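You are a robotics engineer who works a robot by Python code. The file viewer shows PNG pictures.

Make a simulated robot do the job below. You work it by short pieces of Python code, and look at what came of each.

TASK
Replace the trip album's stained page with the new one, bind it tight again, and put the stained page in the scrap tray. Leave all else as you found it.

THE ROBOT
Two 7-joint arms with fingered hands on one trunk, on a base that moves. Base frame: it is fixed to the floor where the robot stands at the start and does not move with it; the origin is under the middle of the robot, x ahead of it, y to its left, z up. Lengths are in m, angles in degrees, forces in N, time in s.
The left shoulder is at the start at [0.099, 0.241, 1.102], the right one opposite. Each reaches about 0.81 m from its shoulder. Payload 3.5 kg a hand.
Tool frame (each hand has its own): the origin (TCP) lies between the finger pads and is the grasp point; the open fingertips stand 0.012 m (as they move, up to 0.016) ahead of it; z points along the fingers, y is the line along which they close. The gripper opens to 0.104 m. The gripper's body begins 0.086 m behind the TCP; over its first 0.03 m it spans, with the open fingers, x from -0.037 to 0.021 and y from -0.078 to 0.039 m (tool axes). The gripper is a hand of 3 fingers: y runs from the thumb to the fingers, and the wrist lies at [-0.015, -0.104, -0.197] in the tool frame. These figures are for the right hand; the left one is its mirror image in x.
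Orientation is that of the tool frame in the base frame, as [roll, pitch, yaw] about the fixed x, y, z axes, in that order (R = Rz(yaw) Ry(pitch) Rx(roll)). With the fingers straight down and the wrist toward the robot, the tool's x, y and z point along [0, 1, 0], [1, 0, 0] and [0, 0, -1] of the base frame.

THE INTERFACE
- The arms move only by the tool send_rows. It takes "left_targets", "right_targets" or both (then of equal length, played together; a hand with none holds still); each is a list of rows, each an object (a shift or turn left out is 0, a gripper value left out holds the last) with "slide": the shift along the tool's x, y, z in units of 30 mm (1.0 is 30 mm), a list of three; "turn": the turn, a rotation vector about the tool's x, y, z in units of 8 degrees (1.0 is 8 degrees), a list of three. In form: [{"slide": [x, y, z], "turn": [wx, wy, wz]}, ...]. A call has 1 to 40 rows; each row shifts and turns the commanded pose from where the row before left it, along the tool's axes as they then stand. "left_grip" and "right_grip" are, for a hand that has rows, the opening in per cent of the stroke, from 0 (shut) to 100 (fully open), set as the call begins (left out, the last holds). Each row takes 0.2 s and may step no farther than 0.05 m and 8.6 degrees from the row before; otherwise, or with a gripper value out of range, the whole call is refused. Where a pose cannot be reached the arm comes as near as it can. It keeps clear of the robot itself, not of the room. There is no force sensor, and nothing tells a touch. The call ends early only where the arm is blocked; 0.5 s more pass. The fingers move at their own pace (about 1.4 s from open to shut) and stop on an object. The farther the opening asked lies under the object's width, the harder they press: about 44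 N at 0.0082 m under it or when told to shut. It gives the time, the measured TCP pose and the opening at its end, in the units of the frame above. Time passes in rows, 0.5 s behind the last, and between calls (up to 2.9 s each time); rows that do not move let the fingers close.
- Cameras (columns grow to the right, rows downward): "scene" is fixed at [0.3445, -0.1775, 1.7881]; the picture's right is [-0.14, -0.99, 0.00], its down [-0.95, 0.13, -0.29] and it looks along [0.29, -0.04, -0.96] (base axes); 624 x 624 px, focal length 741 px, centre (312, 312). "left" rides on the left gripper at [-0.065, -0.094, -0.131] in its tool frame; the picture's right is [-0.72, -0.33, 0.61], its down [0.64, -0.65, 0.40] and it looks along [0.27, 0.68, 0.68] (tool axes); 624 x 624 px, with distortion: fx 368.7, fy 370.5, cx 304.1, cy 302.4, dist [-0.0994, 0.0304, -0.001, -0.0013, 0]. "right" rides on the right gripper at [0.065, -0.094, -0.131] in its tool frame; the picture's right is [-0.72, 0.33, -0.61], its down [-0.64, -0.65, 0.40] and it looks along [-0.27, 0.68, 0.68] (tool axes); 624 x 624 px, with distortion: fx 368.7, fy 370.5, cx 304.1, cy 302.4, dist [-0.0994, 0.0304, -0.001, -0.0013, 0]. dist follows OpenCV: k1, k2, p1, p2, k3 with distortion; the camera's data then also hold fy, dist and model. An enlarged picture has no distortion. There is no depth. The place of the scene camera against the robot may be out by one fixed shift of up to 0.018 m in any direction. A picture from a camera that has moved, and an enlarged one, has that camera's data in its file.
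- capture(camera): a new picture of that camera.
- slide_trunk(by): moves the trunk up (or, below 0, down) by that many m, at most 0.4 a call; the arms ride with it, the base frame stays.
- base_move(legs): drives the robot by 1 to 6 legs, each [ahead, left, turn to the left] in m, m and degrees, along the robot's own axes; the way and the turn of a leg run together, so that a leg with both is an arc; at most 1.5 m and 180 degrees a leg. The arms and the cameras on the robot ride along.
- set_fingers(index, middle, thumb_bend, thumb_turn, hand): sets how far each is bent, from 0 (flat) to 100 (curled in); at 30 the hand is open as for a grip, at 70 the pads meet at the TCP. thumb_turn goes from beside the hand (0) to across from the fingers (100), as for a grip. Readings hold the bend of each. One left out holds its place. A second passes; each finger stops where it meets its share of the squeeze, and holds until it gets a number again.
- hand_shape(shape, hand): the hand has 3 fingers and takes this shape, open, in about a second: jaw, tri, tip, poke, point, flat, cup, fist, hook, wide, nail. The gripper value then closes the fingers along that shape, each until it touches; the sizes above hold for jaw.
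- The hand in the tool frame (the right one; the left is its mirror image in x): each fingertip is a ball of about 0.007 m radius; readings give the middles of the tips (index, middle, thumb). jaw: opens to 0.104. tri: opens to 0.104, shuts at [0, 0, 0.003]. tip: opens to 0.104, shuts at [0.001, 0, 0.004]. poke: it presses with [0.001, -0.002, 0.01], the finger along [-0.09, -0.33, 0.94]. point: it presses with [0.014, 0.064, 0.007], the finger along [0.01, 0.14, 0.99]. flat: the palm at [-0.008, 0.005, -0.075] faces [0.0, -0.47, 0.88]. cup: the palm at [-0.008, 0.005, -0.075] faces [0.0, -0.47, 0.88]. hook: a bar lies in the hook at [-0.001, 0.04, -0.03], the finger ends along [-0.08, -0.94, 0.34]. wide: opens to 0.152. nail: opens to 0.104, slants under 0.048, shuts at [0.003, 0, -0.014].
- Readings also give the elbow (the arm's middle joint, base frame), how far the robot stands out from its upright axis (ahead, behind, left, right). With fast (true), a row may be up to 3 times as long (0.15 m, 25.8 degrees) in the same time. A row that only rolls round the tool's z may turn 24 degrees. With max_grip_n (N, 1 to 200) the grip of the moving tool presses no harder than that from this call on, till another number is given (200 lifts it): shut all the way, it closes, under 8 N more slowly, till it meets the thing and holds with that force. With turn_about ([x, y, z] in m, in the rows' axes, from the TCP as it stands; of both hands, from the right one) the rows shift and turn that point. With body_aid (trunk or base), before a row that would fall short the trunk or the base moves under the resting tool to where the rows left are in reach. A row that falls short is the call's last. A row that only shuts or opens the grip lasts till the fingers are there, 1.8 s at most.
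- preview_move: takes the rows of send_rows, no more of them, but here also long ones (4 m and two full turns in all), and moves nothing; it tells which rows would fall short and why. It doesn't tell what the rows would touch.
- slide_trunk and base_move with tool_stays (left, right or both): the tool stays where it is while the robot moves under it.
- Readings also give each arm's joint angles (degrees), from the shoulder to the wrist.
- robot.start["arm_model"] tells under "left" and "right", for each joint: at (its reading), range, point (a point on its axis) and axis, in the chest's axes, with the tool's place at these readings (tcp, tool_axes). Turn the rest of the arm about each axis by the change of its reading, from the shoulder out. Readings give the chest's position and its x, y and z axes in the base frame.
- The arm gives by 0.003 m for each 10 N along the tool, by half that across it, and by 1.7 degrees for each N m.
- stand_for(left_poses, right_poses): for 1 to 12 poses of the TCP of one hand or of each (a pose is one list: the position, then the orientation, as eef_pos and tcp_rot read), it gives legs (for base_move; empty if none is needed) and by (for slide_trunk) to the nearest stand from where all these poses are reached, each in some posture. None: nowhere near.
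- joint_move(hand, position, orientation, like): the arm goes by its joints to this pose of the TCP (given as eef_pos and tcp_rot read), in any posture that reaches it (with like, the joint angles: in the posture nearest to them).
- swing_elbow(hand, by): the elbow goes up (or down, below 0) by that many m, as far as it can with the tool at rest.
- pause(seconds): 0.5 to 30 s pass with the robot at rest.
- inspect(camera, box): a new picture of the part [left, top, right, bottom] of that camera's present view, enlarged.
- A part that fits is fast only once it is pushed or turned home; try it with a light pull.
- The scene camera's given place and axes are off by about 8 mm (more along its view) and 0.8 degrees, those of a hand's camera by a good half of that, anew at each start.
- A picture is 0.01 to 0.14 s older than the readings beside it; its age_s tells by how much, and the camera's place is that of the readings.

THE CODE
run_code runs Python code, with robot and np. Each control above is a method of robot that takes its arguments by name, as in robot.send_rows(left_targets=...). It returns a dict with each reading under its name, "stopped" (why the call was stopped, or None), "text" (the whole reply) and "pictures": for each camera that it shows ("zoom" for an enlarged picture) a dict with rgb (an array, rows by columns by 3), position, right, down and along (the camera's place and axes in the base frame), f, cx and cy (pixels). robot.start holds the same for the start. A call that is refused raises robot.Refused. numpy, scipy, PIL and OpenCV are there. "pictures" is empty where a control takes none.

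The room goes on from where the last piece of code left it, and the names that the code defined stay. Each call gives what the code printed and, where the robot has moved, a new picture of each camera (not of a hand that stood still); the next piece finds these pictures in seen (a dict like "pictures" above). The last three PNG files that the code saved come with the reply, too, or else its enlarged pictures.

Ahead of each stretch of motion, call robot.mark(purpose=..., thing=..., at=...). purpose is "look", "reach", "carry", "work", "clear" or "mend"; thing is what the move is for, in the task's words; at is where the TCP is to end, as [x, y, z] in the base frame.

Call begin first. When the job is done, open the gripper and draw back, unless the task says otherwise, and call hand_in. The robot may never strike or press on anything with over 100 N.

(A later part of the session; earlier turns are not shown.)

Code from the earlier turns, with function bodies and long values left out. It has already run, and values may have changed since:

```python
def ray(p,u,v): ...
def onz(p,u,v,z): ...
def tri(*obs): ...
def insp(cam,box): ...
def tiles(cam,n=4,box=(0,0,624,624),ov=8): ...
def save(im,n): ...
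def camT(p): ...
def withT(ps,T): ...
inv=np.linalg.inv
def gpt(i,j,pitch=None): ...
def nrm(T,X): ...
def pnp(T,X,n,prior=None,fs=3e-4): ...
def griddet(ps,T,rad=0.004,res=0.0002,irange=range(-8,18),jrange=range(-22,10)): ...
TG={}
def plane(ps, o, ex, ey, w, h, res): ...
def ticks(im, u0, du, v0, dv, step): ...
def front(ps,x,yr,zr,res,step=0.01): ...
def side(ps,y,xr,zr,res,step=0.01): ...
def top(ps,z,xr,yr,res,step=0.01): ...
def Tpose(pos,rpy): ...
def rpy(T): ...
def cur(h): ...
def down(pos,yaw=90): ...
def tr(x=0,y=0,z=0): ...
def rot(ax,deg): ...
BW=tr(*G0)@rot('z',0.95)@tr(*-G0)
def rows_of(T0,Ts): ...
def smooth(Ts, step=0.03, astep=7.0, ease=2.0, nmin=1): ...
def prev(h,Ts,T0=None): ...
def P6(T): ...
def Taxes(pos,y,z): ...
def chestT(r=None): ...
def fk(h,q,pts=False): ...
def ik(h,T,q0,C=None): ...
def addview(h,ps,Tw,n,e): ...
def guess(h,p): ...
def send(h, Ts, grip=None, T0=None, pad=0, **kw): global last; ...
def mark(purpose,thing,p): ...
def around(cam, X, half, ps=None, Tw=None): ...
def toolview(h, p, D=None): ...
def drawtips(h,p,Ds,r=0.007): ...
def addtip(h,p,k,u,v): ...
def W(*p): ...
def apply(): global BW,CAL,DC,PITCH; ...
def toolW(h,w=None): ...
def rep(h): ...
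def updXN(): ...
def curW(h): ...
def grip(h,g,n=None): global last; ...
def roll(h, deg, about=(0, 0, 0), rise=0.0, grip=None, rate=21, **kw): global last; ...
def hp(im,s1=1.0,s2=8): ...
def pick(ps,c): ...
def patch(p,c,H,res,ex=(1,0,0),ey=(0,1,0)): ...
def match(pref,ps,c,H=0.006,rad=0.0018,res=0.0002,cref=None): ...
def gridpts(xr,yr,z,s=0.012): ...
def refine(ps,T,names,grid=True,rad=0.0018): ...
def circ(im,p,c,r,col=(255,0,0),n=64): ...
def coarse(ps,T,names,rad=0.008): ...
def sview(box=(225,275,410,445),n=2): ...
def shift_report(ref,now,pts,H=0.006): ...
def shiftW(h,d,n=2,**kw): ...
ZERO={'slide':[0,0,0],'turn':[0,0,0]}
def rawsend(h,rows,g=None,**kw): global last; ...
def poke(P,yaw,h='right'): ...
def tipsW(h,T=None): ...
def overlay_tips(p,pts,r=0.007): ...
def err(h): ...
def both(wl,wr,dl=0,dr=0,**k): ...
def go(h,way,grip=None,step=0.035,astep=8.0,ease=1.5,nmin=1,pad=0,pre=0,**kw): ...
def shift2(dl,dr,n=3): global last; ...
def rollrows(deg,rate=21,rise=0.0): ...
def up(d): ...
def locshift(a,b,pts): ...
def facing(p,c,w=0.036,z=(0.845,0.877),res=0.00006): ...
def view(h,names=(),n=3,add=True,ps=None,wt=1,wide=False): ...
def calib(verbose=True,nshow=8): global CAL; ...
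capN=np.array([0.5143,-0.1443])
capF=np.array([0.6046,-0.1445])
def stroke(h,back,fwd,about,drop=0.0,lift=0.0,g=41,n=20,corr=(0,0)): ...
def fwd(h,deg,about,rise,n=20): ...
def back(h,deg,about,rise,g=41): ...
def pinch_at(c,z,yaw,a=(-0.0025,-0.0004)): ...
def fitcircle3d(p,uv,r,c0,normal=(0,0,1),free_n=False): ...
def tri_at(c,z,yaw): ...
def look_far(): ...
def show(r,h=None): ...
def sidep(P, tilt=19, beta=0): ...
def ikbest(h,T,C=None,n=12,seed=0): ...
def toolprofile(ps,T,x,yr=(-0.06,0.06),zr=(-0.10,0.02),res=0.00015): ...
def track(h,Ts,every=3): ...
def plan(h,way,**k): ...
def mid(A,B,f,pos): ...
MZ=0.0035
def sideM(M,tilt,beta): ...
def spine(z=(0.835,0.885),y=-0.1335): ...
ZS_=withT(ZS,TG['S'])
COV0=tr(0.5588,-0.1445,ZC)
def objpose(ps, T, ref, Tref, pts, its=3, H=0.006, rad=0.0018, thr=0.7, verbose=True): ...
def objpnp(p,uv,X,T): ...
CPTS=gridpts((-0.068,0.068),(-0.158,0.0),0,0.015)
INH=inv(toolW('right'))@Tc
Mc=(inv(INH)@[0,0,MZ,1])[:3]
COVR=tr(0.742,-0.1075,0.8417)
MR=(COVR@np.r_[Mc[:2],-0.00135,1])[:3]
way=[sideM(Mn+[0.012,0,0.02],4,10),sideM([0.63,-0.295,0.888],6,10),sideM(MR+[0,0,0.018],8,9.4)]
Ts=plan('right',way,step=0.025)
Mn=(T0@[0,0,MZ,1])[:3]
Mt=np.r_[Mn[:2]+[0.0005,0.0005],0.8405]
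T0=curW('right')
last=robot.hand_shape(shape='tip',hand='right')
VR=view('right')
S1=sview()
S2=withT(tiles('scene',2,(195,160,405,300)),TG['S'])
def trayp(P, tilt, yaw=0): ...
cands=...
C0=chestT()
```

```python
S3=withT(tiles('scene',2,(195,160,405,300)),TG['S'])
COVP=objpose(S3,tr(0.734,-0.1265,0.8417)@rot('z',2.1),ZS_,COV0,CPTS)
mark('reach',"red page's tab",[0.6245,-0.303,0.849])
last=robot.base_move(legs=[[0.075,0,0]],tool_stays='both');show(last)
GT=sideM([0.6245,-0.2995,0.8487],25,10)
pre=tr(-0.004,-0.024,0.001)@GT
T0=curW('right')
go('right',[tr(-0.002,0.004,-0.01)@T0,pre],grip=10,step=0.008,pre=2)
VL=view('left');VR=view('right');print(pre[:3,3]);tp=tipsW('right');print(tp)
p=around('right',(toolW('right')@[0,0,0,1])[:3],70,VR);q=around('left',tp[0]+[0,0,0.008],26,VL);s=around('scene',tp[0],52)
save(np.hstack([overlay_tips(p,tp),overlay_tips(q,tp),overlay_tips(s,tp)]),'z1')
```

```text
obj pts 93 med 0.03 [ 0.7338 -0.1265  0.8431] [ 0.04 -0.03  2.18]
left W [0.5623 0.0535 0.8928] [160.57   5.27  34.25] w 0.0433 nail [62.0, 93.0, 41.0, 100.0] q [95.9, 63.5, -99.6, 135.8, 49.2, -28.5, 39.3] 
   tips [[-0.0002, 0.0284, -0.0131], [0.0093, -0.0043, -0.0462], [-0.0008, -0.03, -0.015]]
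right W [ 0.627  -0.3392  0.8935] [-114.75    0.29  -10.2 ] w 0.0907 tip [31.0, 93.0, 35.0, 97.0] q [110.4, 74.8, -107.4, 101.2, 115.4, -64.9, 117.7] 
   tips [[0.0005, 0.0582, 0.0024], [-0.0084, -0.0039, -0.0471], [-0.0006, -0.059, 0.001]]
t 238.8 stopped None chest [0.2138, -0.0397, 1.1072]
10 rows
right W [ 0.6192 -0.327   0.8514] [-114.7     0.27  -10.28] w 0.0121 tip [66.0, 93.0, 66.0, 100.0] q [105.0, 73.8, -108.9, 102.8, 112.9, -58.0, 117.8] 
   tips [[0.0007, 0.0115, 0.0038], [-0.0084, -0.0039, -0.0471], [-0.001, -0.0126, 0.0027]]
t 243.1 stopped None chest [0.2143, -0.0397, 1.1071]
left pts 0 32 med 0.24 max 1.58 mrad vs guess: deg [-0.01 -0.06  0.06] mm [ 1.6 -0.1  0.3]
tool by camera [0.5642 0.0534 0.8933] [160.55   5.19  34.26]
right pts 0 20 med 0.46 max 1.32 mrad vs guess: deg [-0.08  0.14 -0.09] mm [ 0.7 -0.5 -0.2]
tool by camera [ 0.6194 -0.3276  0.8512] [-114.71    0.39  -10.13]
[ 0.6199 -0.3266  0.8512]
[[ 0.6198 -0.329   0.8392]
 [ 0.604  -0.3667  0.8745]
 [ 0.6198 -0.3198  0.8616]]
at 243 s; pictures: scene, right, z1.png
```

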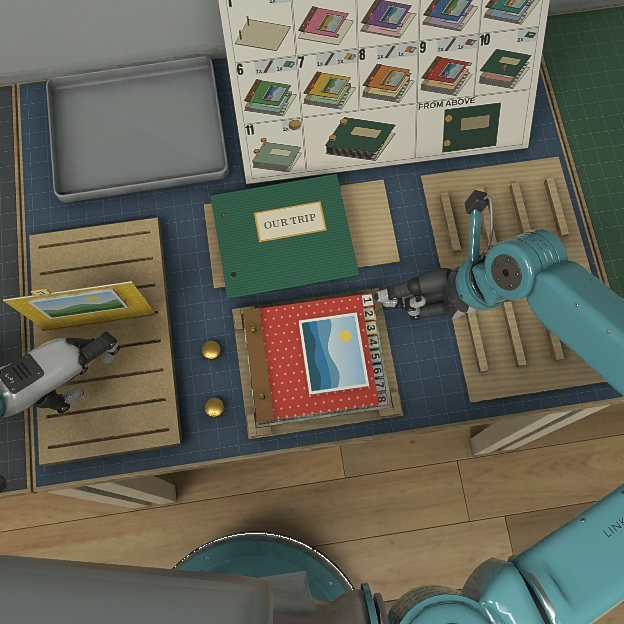

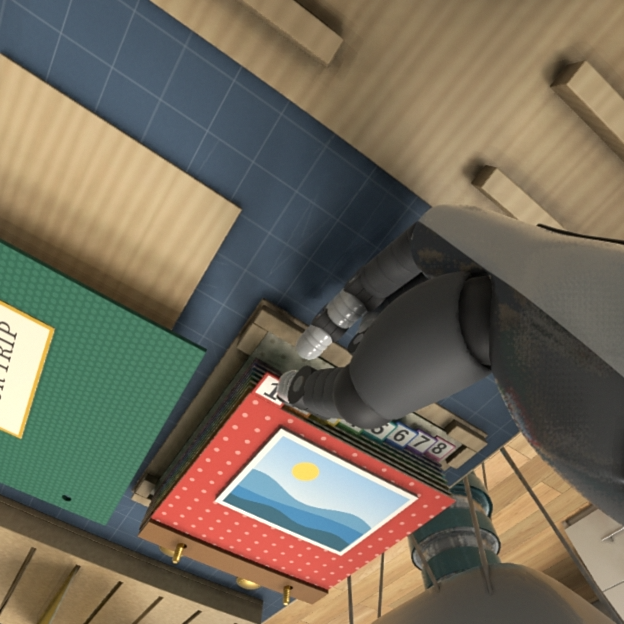

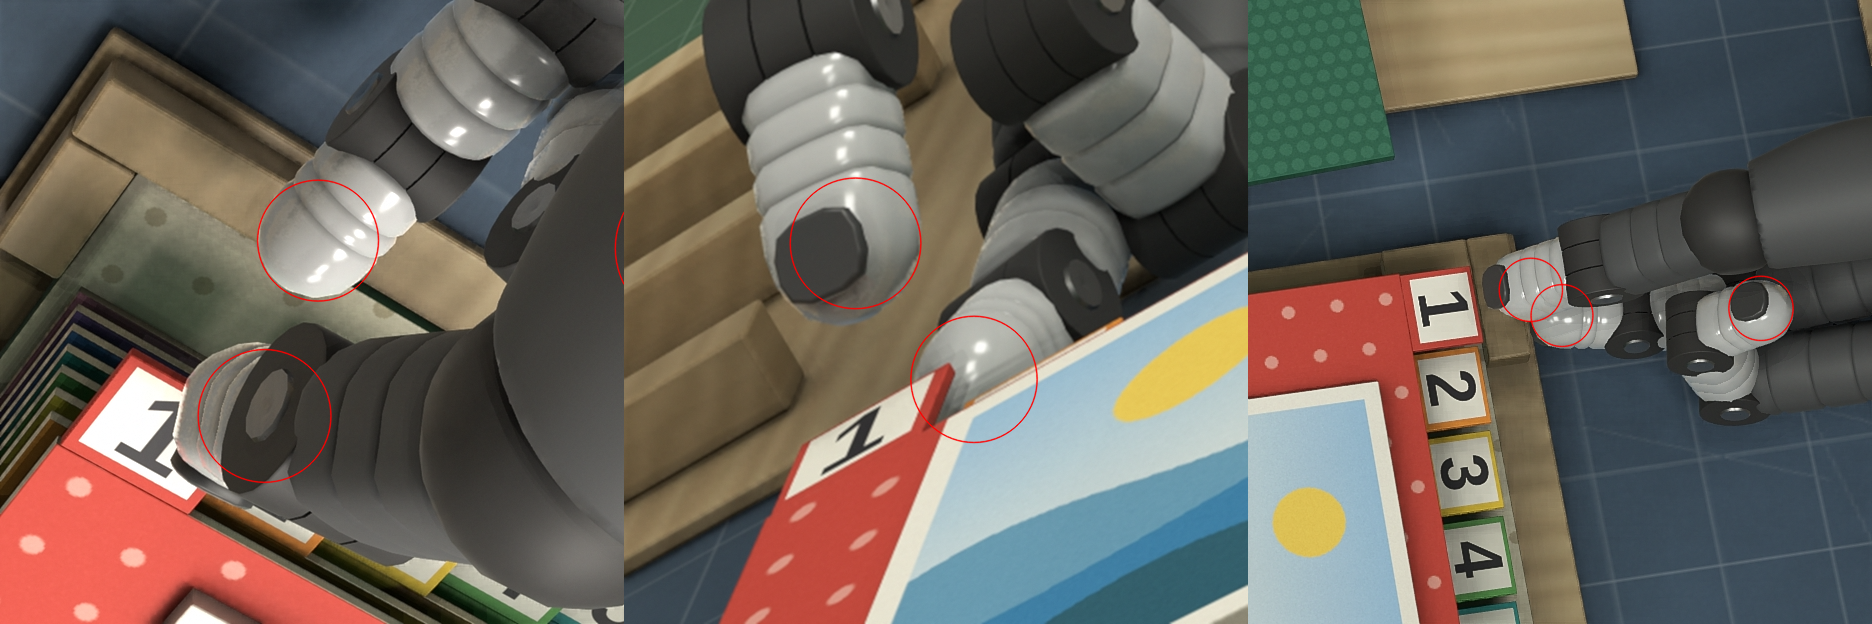

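```python
print('tab far-outer corner',tri((p,128,352),(s,1472-1248,268)),'far-inner',tri((p,59,441),(s,1401-1248,276)))
for z in (0.835,0.845,0.855): print(z,onz(s,483,405,z),onz(s,450,355,z))
print('middle PIP pin (right cam) at x=0.604:',[ (lambda o,d:o+d*(x-o[0])/d[0])(*ray(p,525,207)) for x in (0.604,0.607)])
print('pins in left cam', [ (lambda o,d:o+d*(x-o[0])/d[0])(*ray(q,1083-624,283)) for x in (0.611,)])
q2=around('left',[0.60,-0.345,0.85],30,VL);save(np.hstack([q2['rgb'],insp('right',[320,280,420,380])['rgb']]),'z1')
```

```text
tab far-outer corner (array([ 0.6317, -0.3094,  0.848 ]), [0.6, 0.6]) far-inner (array([ 0.6319, -0.2935,  0.848 ]), [0.2, 0.2])
0.835 [ 0.5944 -0.3635  0.835 ] [ 0.6072 -0.3584  0.835 ]
0.845 [ 0.5916 -0.3616  0.845 ] [ 0.6043 -0.3566  0.845 ]
0.855 [ 0.5889 -0.3597  0.855 ] [ 0.6013 -0.3547  0.855 ]
middle PIP pin (right cam) at x=0.604: [array([ 0.604 , -0.3473,  0.8414]), array([ 0.607 , -0.3501,  0.8481])]
pins in left cam [array([ 0.611 , -0.3467,  0.837 ])]
at 243 s; pictures: z1.png
```

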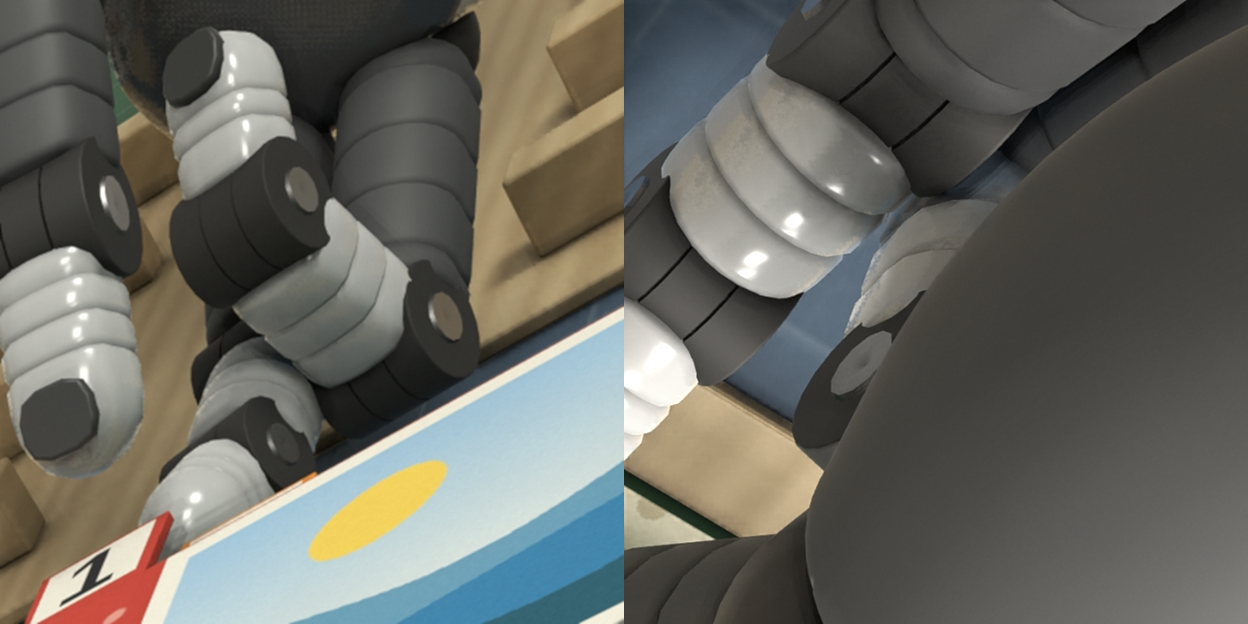

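```python
S_P1=sview()   # reference pictures of the red page, taken before the pinch
GT=sideM([0.6245,-0.2998,0.8475],25,10)
go('right',[tr(-0.002,-0.013,0)@GT,GT],step=0.009,ease=1.5)
grip('right',0,12)
VR=view('right');T=toolW('right');M0=(T@[0,0,MZ,1])[:3];print('M',M0)
p0=around('right',M0,60,VR);s0,_=spine()
mark('carry','red page with its spacer: off the posts and onto the pile',[0.80,-0.30,0.845])
go('right',[sideM(M0+[0,0.0002,0.016],7,10)],step=0.004,astep=4.5,ease=1)
VR=view('right');M1=(toolW('right')@[0,0,MZ,1])[:3];print('M',M1)
p1=around('right',M1,60,VR);s1,_=spine()
save(np.hstack([p0['rgb'],p1['rgb']]),'z1');save(np.vstack([s0,s1]),'z2')
```

```text
5 rows
right W [ 0.6255 -0.3027  0.8477] [-115.27   -0.27  -10.23] w 0.0121 tip [66.0, 93.0, 66.0, 100.0] q [104.4, 70.9, -108.8, 104.6, 110.1, -55.6, 122.9] 
   tips [[0.0007, 0.0115, 0.0038], [-0.0084, -0.0039, -0.0471], [-0.001, -0.0126, 0.0027]]
t 244.3 stopped None chest [0.2143, -0.0397, 1.1071]
right W [ 0.6244 -0.3009  0.8484] [-114.99   -0.28  -10.12] w 0.0 tip [70.0, 94.0, 70.0, 100.0] q [104.4, 70.9, -108.7, 104.6, 110.3, -55.5, 122.8] 
   tips [[0.0025, 0.0043, 0.0039], [-0.0091, -0.0038, -0.0484], [0.0005, -0.0067, 0.0031]]
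t 245.5 stopped None chest [0.2141, -0.0394, 1.1072]
right pts 0 21 med 0.60 max 1.41 mrad vs guess: deg [ 0.02 -0.09  0.  ] mm [-0.  -1.5 -0.1]
tool by camera [ 0.6247 -0.3022  0.8483] [-114.95   -0.35  -10.16]
M [ 0.6253 -0.2991  0.8468]
5 rows
right W [ 0.6242 -0.3023  0.8619] [-97.58  -0.32  -9.57] w 0.0 tip [70.0, 100.0, 70.0, 100.0] q [94.4, 74.2, -103.1, 98.1, 133.3, -51.6, 98.5] 
   tips [[0.0025, 0.0048, 0.0039], [-0.0092, -0.0019, -0.0581], [0.0013, -0.0058, 0.0032]]
t 246.9 stopped None chest [0.2142, -0.0394, 1.1071]
right pts 0 17 med 0.73 max 1.39 mrad vs guess: deg [-0.07  0.25  0.19] mm [ 0.5  0.6 -0.2]
tool by camera [ 0.624  -0.3019  0.8616] [-97.74  -0.04  -9.55]
M [ 0.6246 -0.2985  0.8612]
at 247 s; pictures: scene, right, z1.png, z2.png
```

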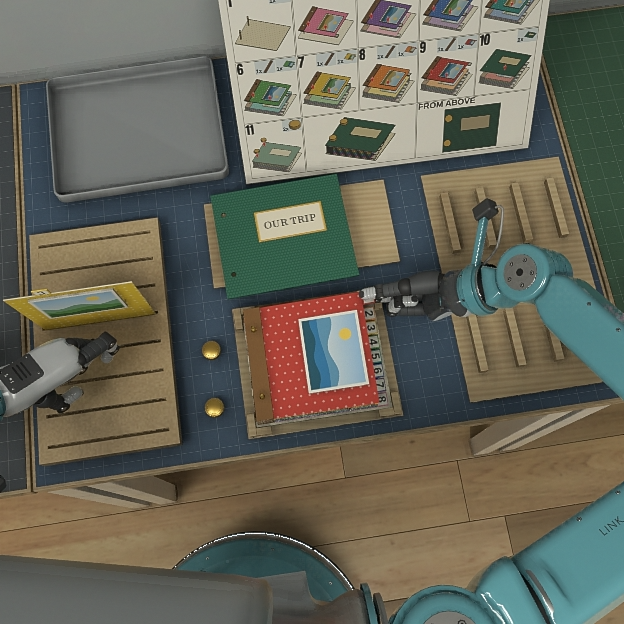

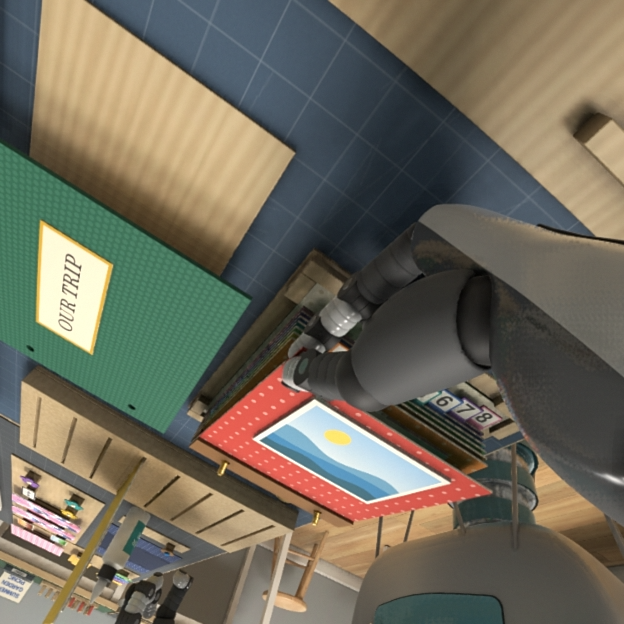

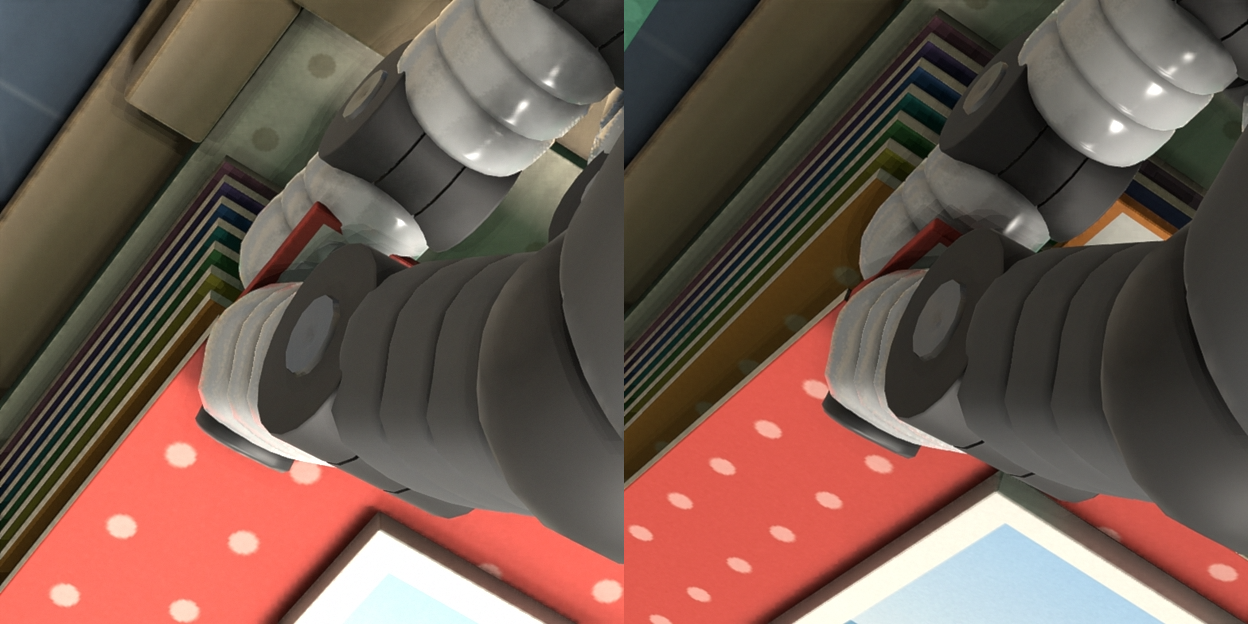

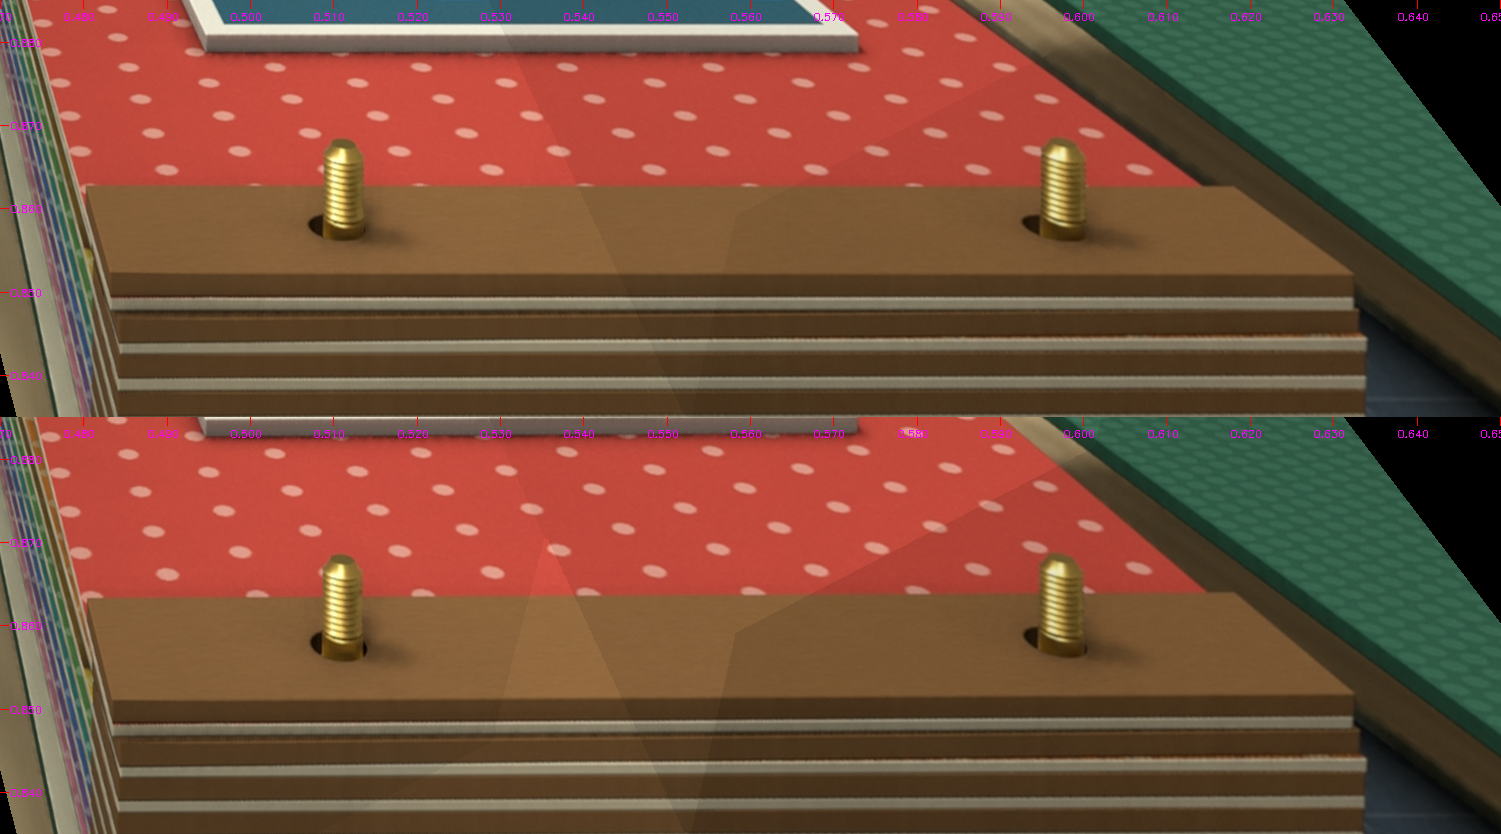

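```python
go('right',[sideM(M1+[0.0003,-0.0002,0.006],0,10)],grip=0,step=0.002,astep=2.5,ease=1,max_grip_n=22)
VR=view('right');M2=(toolW('right')@[0,0,MZ,1])[:3];print('M',M2)
p1=around('right',M2,60,VR);s1,_=spine()
save(np.hstack([p1['rgb'],insp('left',[340,60,560,280])['rgb']]),'z1');save(s1,'z2')
```

```text
5 rows
right W [ 0.6224 -0.3012  0.8681] [-89.55  -0.26 -10.03] w 0.0 tip [71.0, 100.0, 70.0, 100.0] q [89.0, 74.5, -100.3, 95.2, 144.6, -51.5, 87.7] 
   tips [[0.0026, 0.0047, 0.0029], [-0.0092, -0.0019, -0.0581], [0.0, -0.0043, 0.0028]]
t 248.3 stopped None chest [0.2143, -0.0395, 1.1071]
right pts 0 16 med 0.32 max 1.45 mrad vs guess: deg [-0.14  0.05 -0.02] mm [ 1.4 -0.3 -0.5]
tool by camera [ 0.6234 -0.3014  0.8679] [-89.48  -0.16  -9.94]
M [ 0.624  -0.2979  0.868 ]
at 248 s; pictures: scene, right, z1.png, z2.png
```

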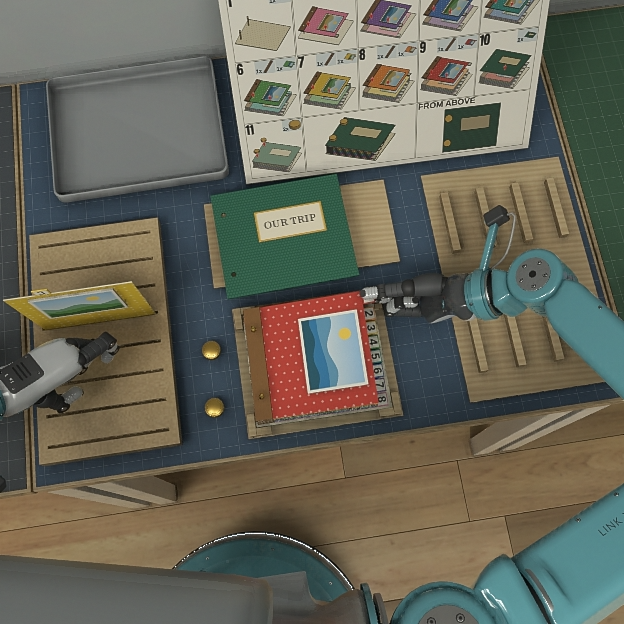

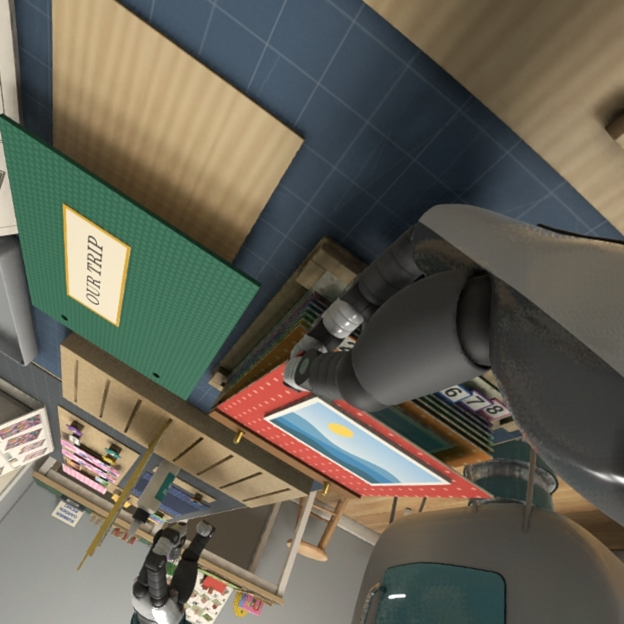

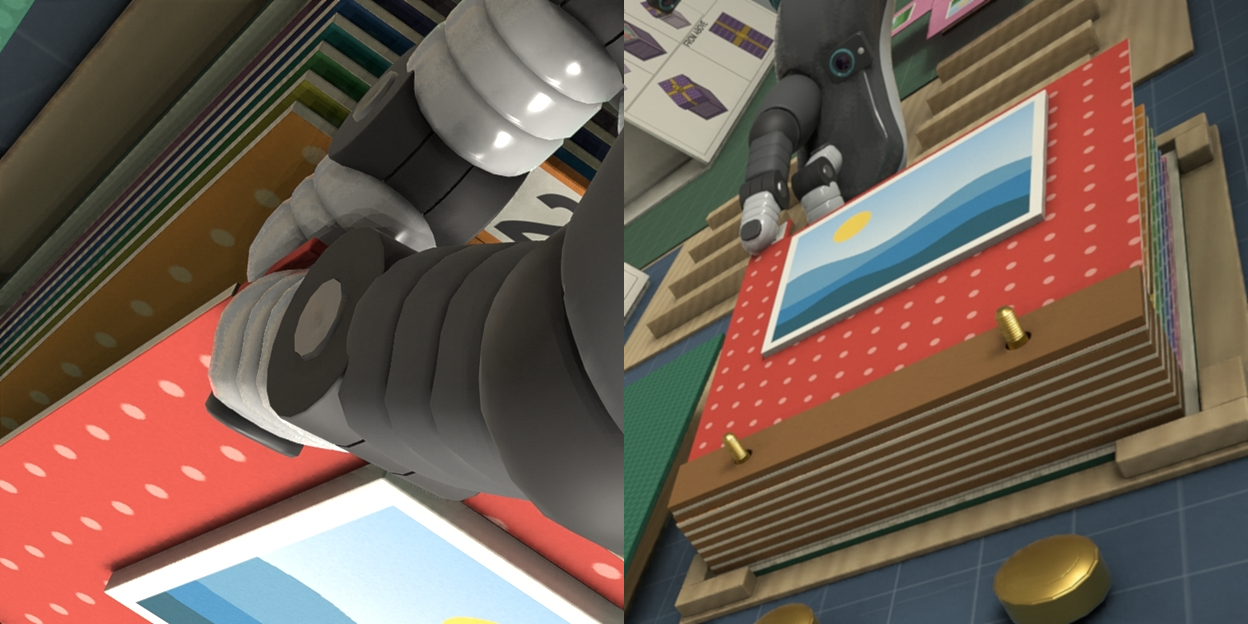

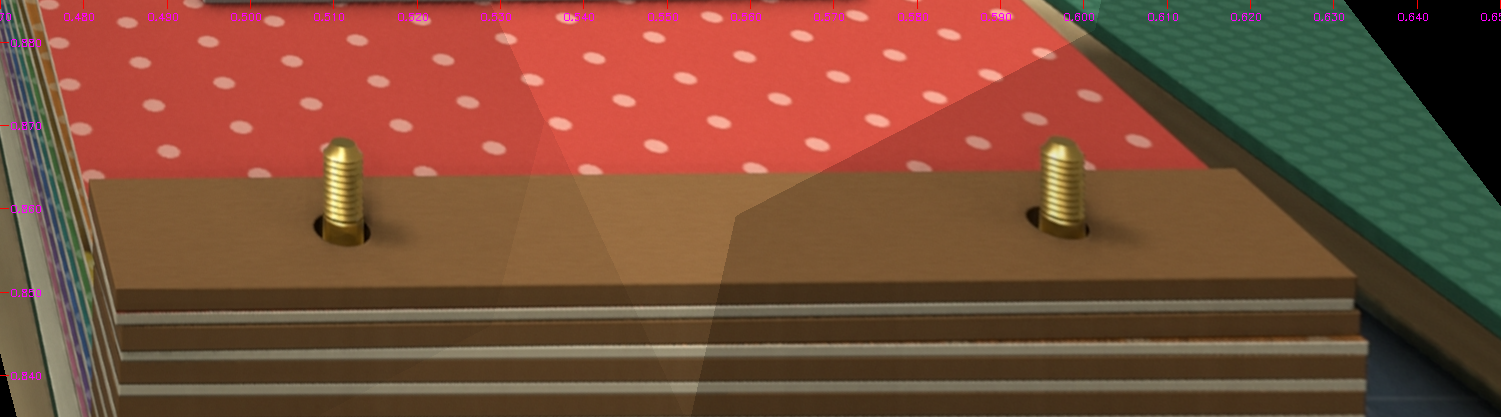

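```python
import inspect as _i
a=robot.capture(camera='scene')['pictures']['scene'];b=robot.capture(camera='left')['pictures']['left'];c=robot.capture(camera='right')['pictures']['right']
save(a['rgb'],'z1');save(b['rgb'],'z2');save(c['rgb'],'z3')
print(last['text'])
```

```text
clock: 248.3
left_eef_pos: [0.5664, 0.0524, 0.882]
left_tcp_rot: [160.5, 5.3, 35.1]
left_width: 0.0433
left_shape: nail
left_bend: [62.0, 93.0, 41.0, 100.0]
left_fingertips: [[-0.0002, 0.0284, -0.0131], [0.0093, -0.0043, -0.0462], [-0.0008, -0.03, -0.015]]
left_joint angles: [96.0, 63.5, -99.6, 135.8, 49.2, -28.5, 39.2]
left_elbow: [0.3909, 0.4583, 1.0809]
right_eef_pos: [0.6306, -0.2987, 0.8577]
right_tcp_rot: [-89.5, -0.2, -9.2]
right_width: 0.0
right_shape: tip
right_bend: [71.0, 100.0, 70.0, 100.0]
right_fingertips: [[0.0026, 0.0047, 0.0029], [-0.0092, -0.0019, -0.0581], [0.0, -0.0043, 0.0028]]
right_joint angles: [89.0, 74.5, -100.3, 95.2, 144.6, -51.5, 87.7]
right_elbow: [0.3355, -0.5627, 1.0724]
right joints allow a turn about the tool's z of: [80.0, -40.0]
trunk travel left (down, up): [-0.202, 0.552]
robot x, y, heading: [0.1319, -0.0393, 0.1]
stands out: [0.553, 0.24, 0.561, 0.585]
chest position: [0.2143, -0.0395, 1.1071]
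chest axes: [[0.9756, 0.0016, -0.2195], [-0.0017, 1.0, -0.0003], [0.2195, 0.0006, 0.9756]]
at 248 s; pictures: z1.png, z2.png, z3.png
```

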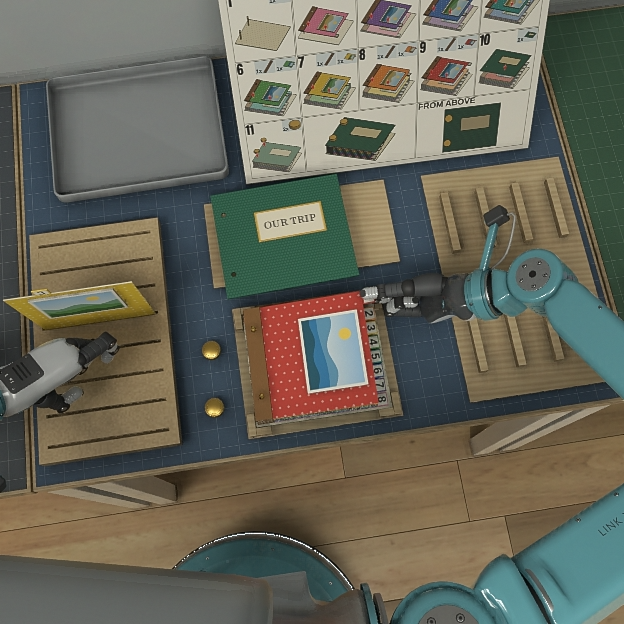

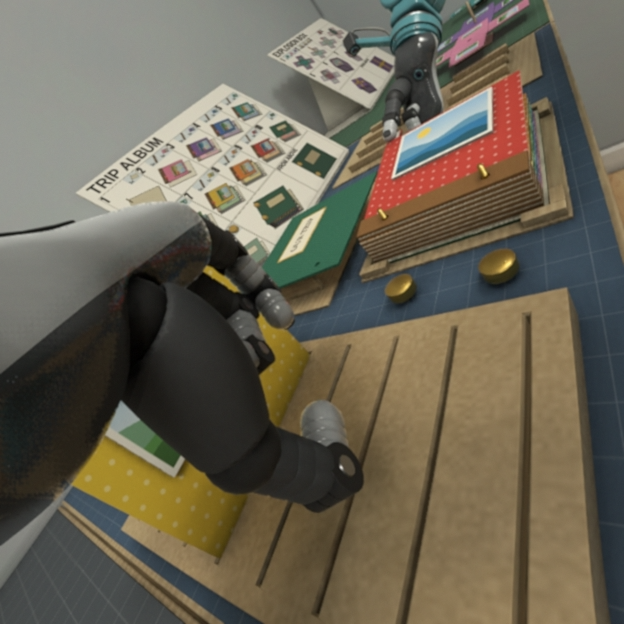

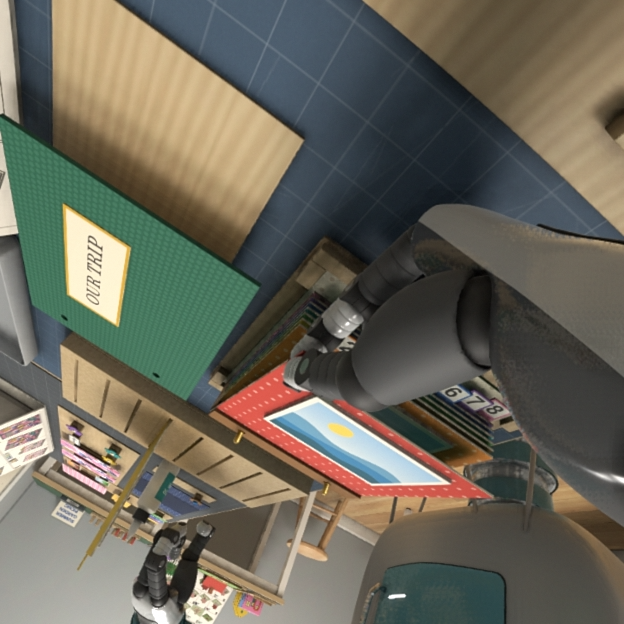

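```python
im,ps=spine();save(im,'z1')
p=insp('right',[250,290,380,420]);save(p['rgb'],'z2')
p=insp('left',[350,80,450,180]);save(p['rgb'],'z3')
print(tipsW('right'),toolW('right'))
```

```text
[[ 0.6265 -0.2989  0.8633]
 [ 0.6043 -0.357   0.8693]
 [ 0.6239 -0.2986  0.8723]] [[ 0.985   0.0044  0.1726  0.6234]
 [-0.1727  0.0085  0.9849 -0.3014]
 [ 0.0028 -1.      0.0091  0.8679]
 [ 0.      0.      0.      1.    ]]
at 248 s; pictures: z1.png, z2.png, z3.png
```

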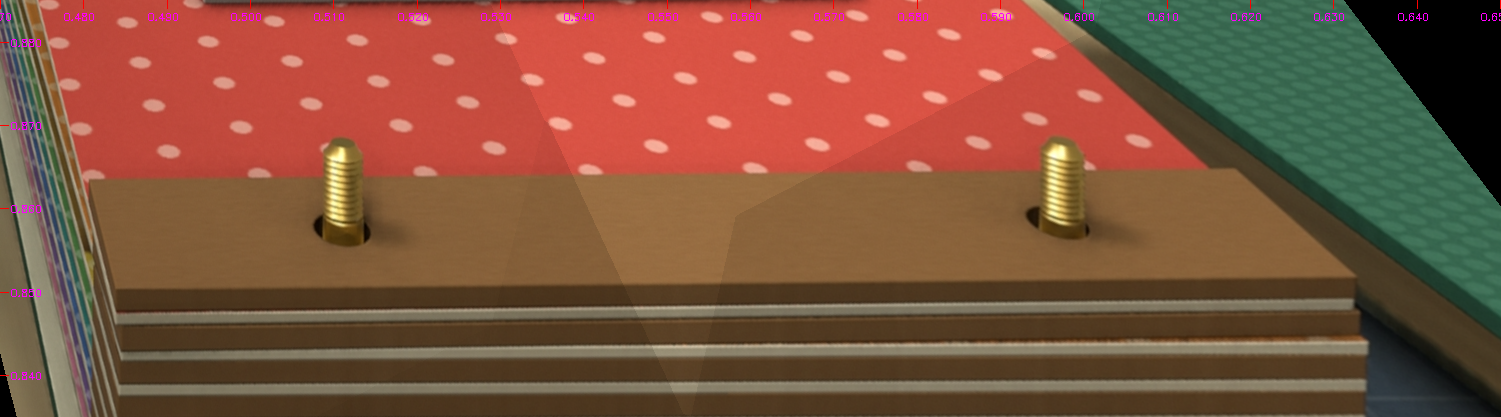

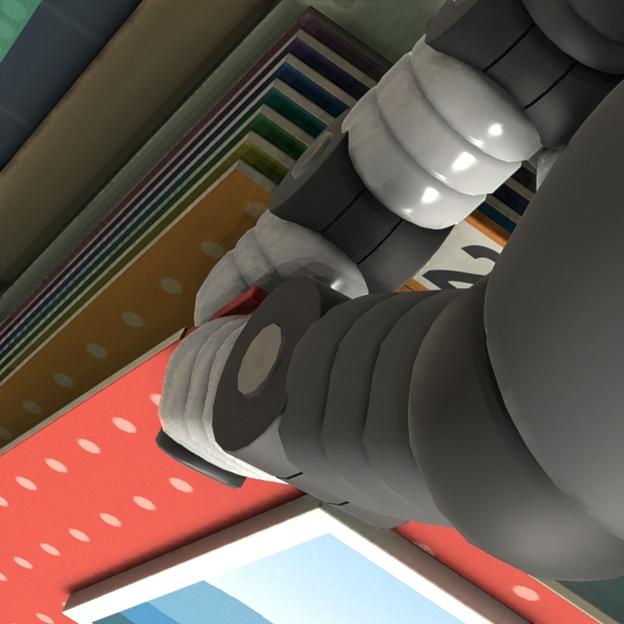

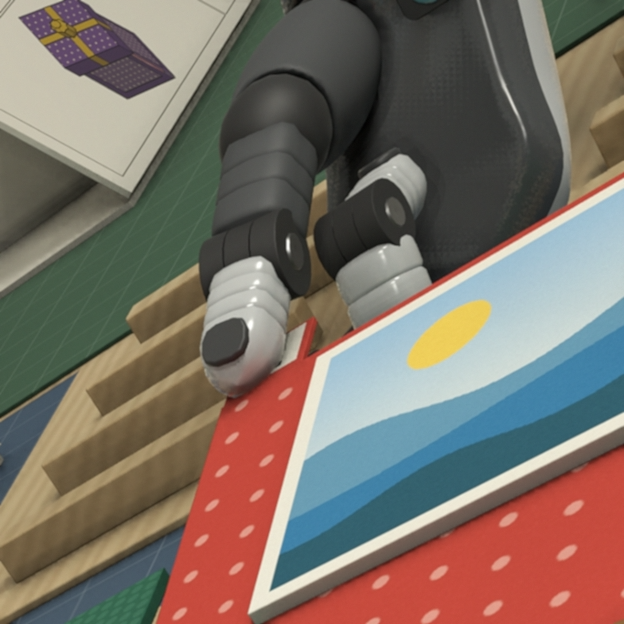

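```python
def sideR(M,tilt,beta,roll): return sidep(M,tilt,beta)@rot('z',roll)@tr(0,0,-MZ)
Mn=(toolW('right')@np.r_[0,0,MZ,1])[:3];print(Mn,M2,MZ)
T=sideR(Mn,0,10,16)
Ts=plan('right',[T],astep=4);track('right',Ts,2)
mark('carry','red page',sideR([0.80,-0.30,0.87],0,10,16))
go('right',[T],astep=4)
im,ps=spine();save(im,'z1')
p=insp('left',[350,80,450,180]);save(p['rgb'],'z3')
print(last['right_fingertips'],last['right_bend'],last['right_joint angles'])
```

```text
[ 0.624  -0.2979  0.868 ] [ 0.624  -0.2979  0.868 ] 0.0035
6 every row is in reach
0 [ 0.623 -0.301  0.868] [ 65.  73. -70.  94. 135. -58.  95.] 0.0 29
2 [ 0.623 -0.301  0.868] [ 46.  66. -42.  91. 124. -71. 107.] 0.0 40
4 [ 0.623 -0.301  0.868] [ 46.  63. -38.  88. 122. -78. 113.] 0.0 37
5 [ 0.623 -0.301  0.868] [ 46.  62. -39.  87. 122. -79. 114.] 0.0 36
6 rows
right W [ 0.6223 -0.3015  0.8687] [-90.21  16.   -10.05] w 0.0 tip [71.0, 100.0, 71.0, 100.0] q [92.2, 69.1, -103.3, 86.9, 147.7, -64.0, 98.8] 
   tips [[0.0026, 0.0047, 0.0029], [-0.0092, -0.0019, -0.0581], [-0.0013, -0.0048, 0.0017]]
t 250.0 stopped None chest [0.2143, -0.039, 1.1082]
[[0.0026, 0.0047, 0.0029], [-0.0092, -0.0019, -0.0581], [-0.0013, -0.0048, 0.0017]] [71.0, 100.0, 71.0, 100.0] [92.2, 69.1, -103.3, 86.9, 147.7, -64.0, 98.8]
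at 250 s; pictures: scene, right, z1.png, z3.png
```

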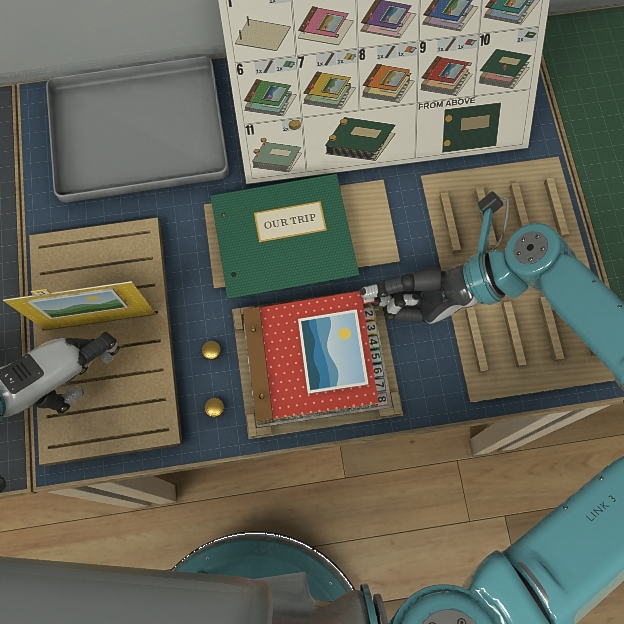

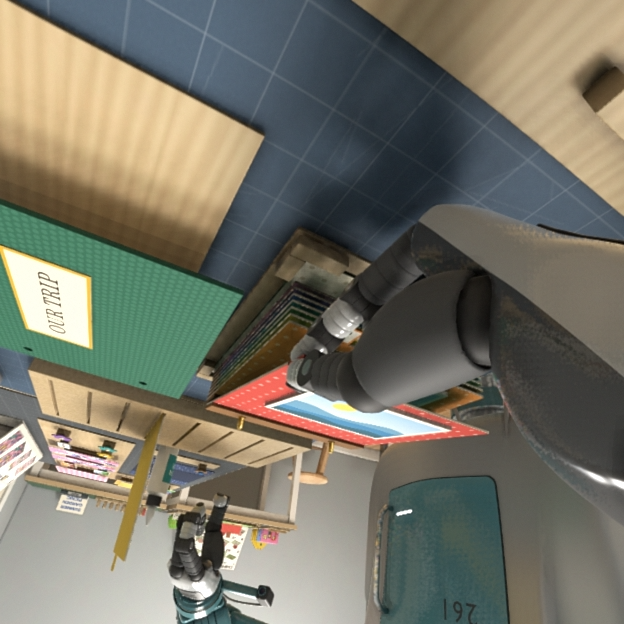

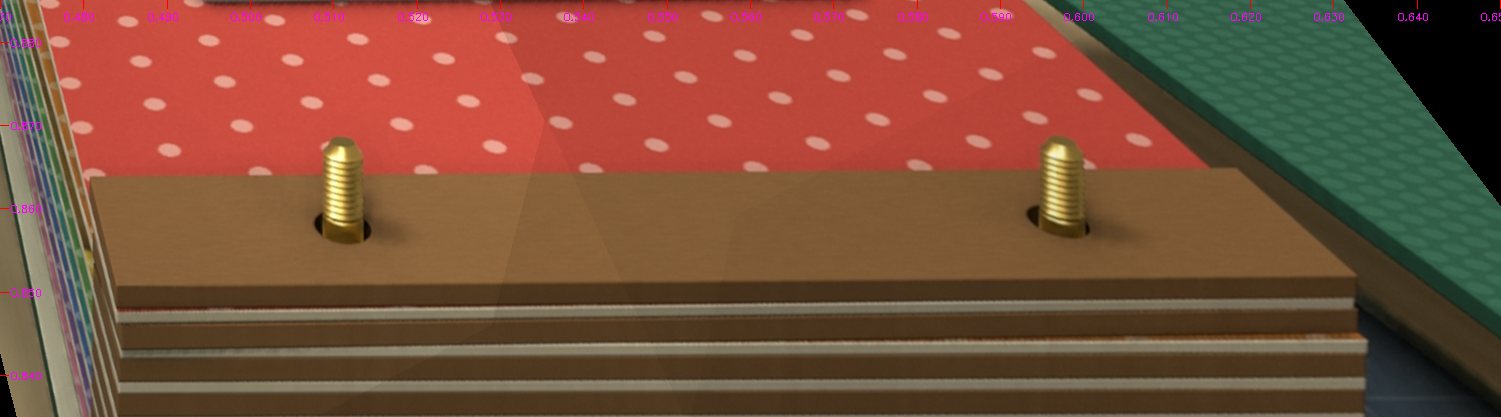

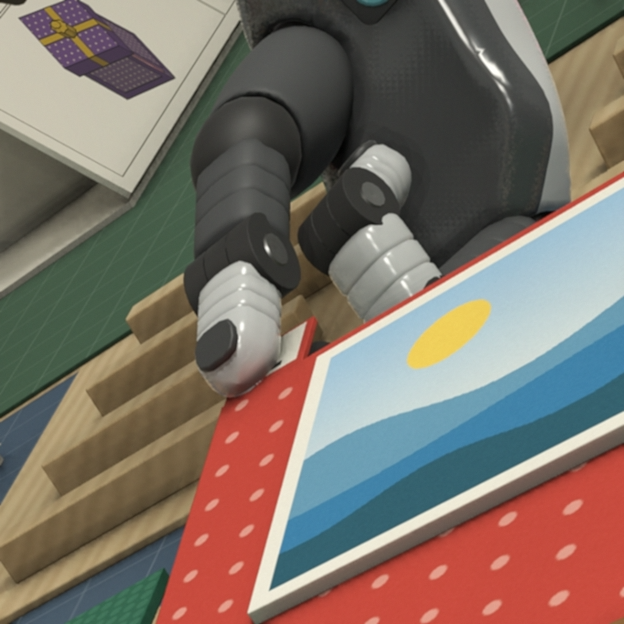

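```python
rawsend('right',[ZERO],max_grip_n=36)
im,ps=spine();save(im,'z1')
p=insp('right',[250,290,380,420]);save(p['rgb'],'z2')
print(last['right_fingertips'],last['right_bend'],last['right_joint angles'])
```

```text
right W [ 0.6222 -0.3015  0.8685] [-90.23  16.03 -10.05] w 0.0 tip [71.0, 100.0, 71.0, 100.0] q [92.2, 69.1, -103.3, 86.9, 147.7, -64.0, 98.8] 
   tips [[0.0022, 0.0045, 0.0028], [-0.0092, -0.0019, -0.0581], [-0.0013, -0.0048, 0.0017]]
t 250.5 stopped None chest [0.2143, -0.039, 1.1082]
[[0.0022, 0.0045, 0.0028], [-0.0092, -0.0019, -0.0581], [-0.0013, -0.0048, 0.0017]] [71.0, 100.0, 71.0, 100.0] [92.2, 69.1, -103.3, 86.9, 147.7, -64.0, 98.8]
at 251 s; pictures: scene, z1.png, z2.png
```

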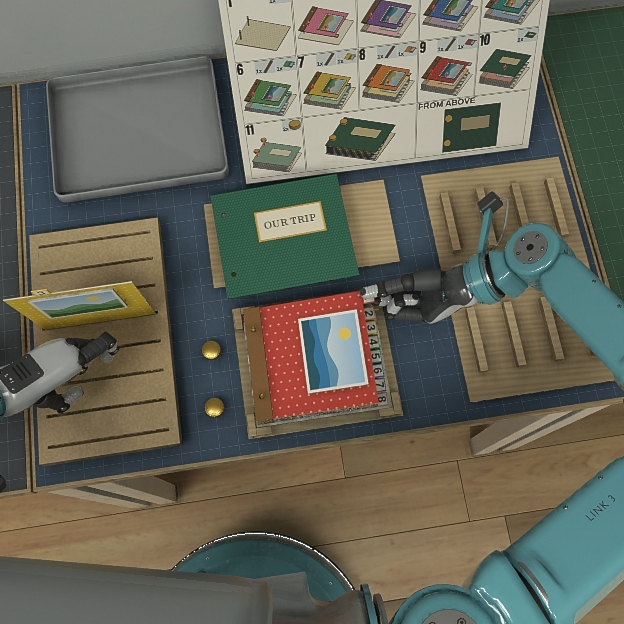

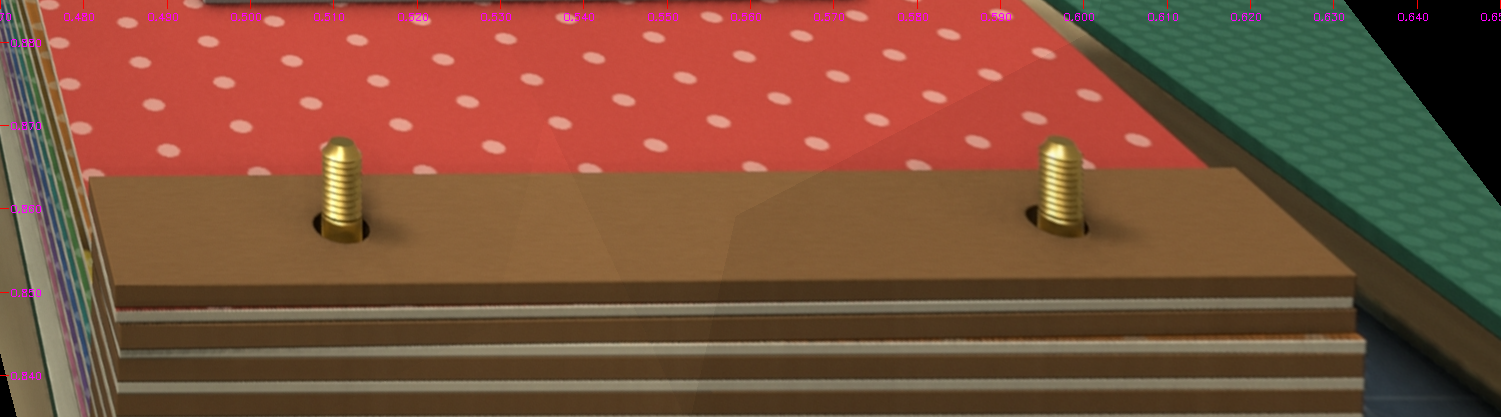

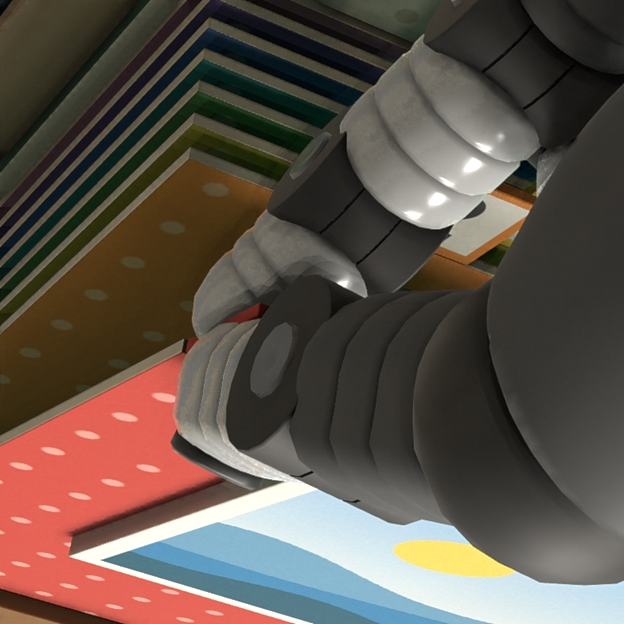

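```python
ims=[];ims2=[]
for c in (capN,capF):
    p=around('scene',np.r_[c[:2],0.855],9)
    ims.append(top([p],0.8535,(c[0]-0.012,c[0]+0.012),(c[1]-0.012,c[1]+0.014),0.00004,0.005))
    q=around('left',np.r_[c[:2],0.855],16,VL)
    ims2.append(top([q],0.8530,(c[0]-0.012,c[0]+0.012),(c[1]-0.012,c[1]+0.014),0.00004,0.005))
save(np.vstack([np.hstack(ims),np.hstack(ims2)]),'z1')
print(capN,capF,camT(VL[0])[:3,3])
VR=view('right')
ims=[around('right',np.r_[c[:2],0.855],16,VR)['rgb'] for c in (capN,capF)]
save(np.hstack(ims),'z2')
```

```text
[ 0.5143 -0.1443] [ 0.6046 -0.1445] [0.4463 0.1301 0.9881]
right pts 0 14 med 0.66 max 1.22 mrad vs guess: deg [-0.05  0.08 -0.05] mm [ 2.3  0.1 -0.6]
tool by camera [ 0.6243 -0.3015  0.868 ] [-90.2   16.06  -9.94]
at 251 s; pictures: z1.png, z2.png
```

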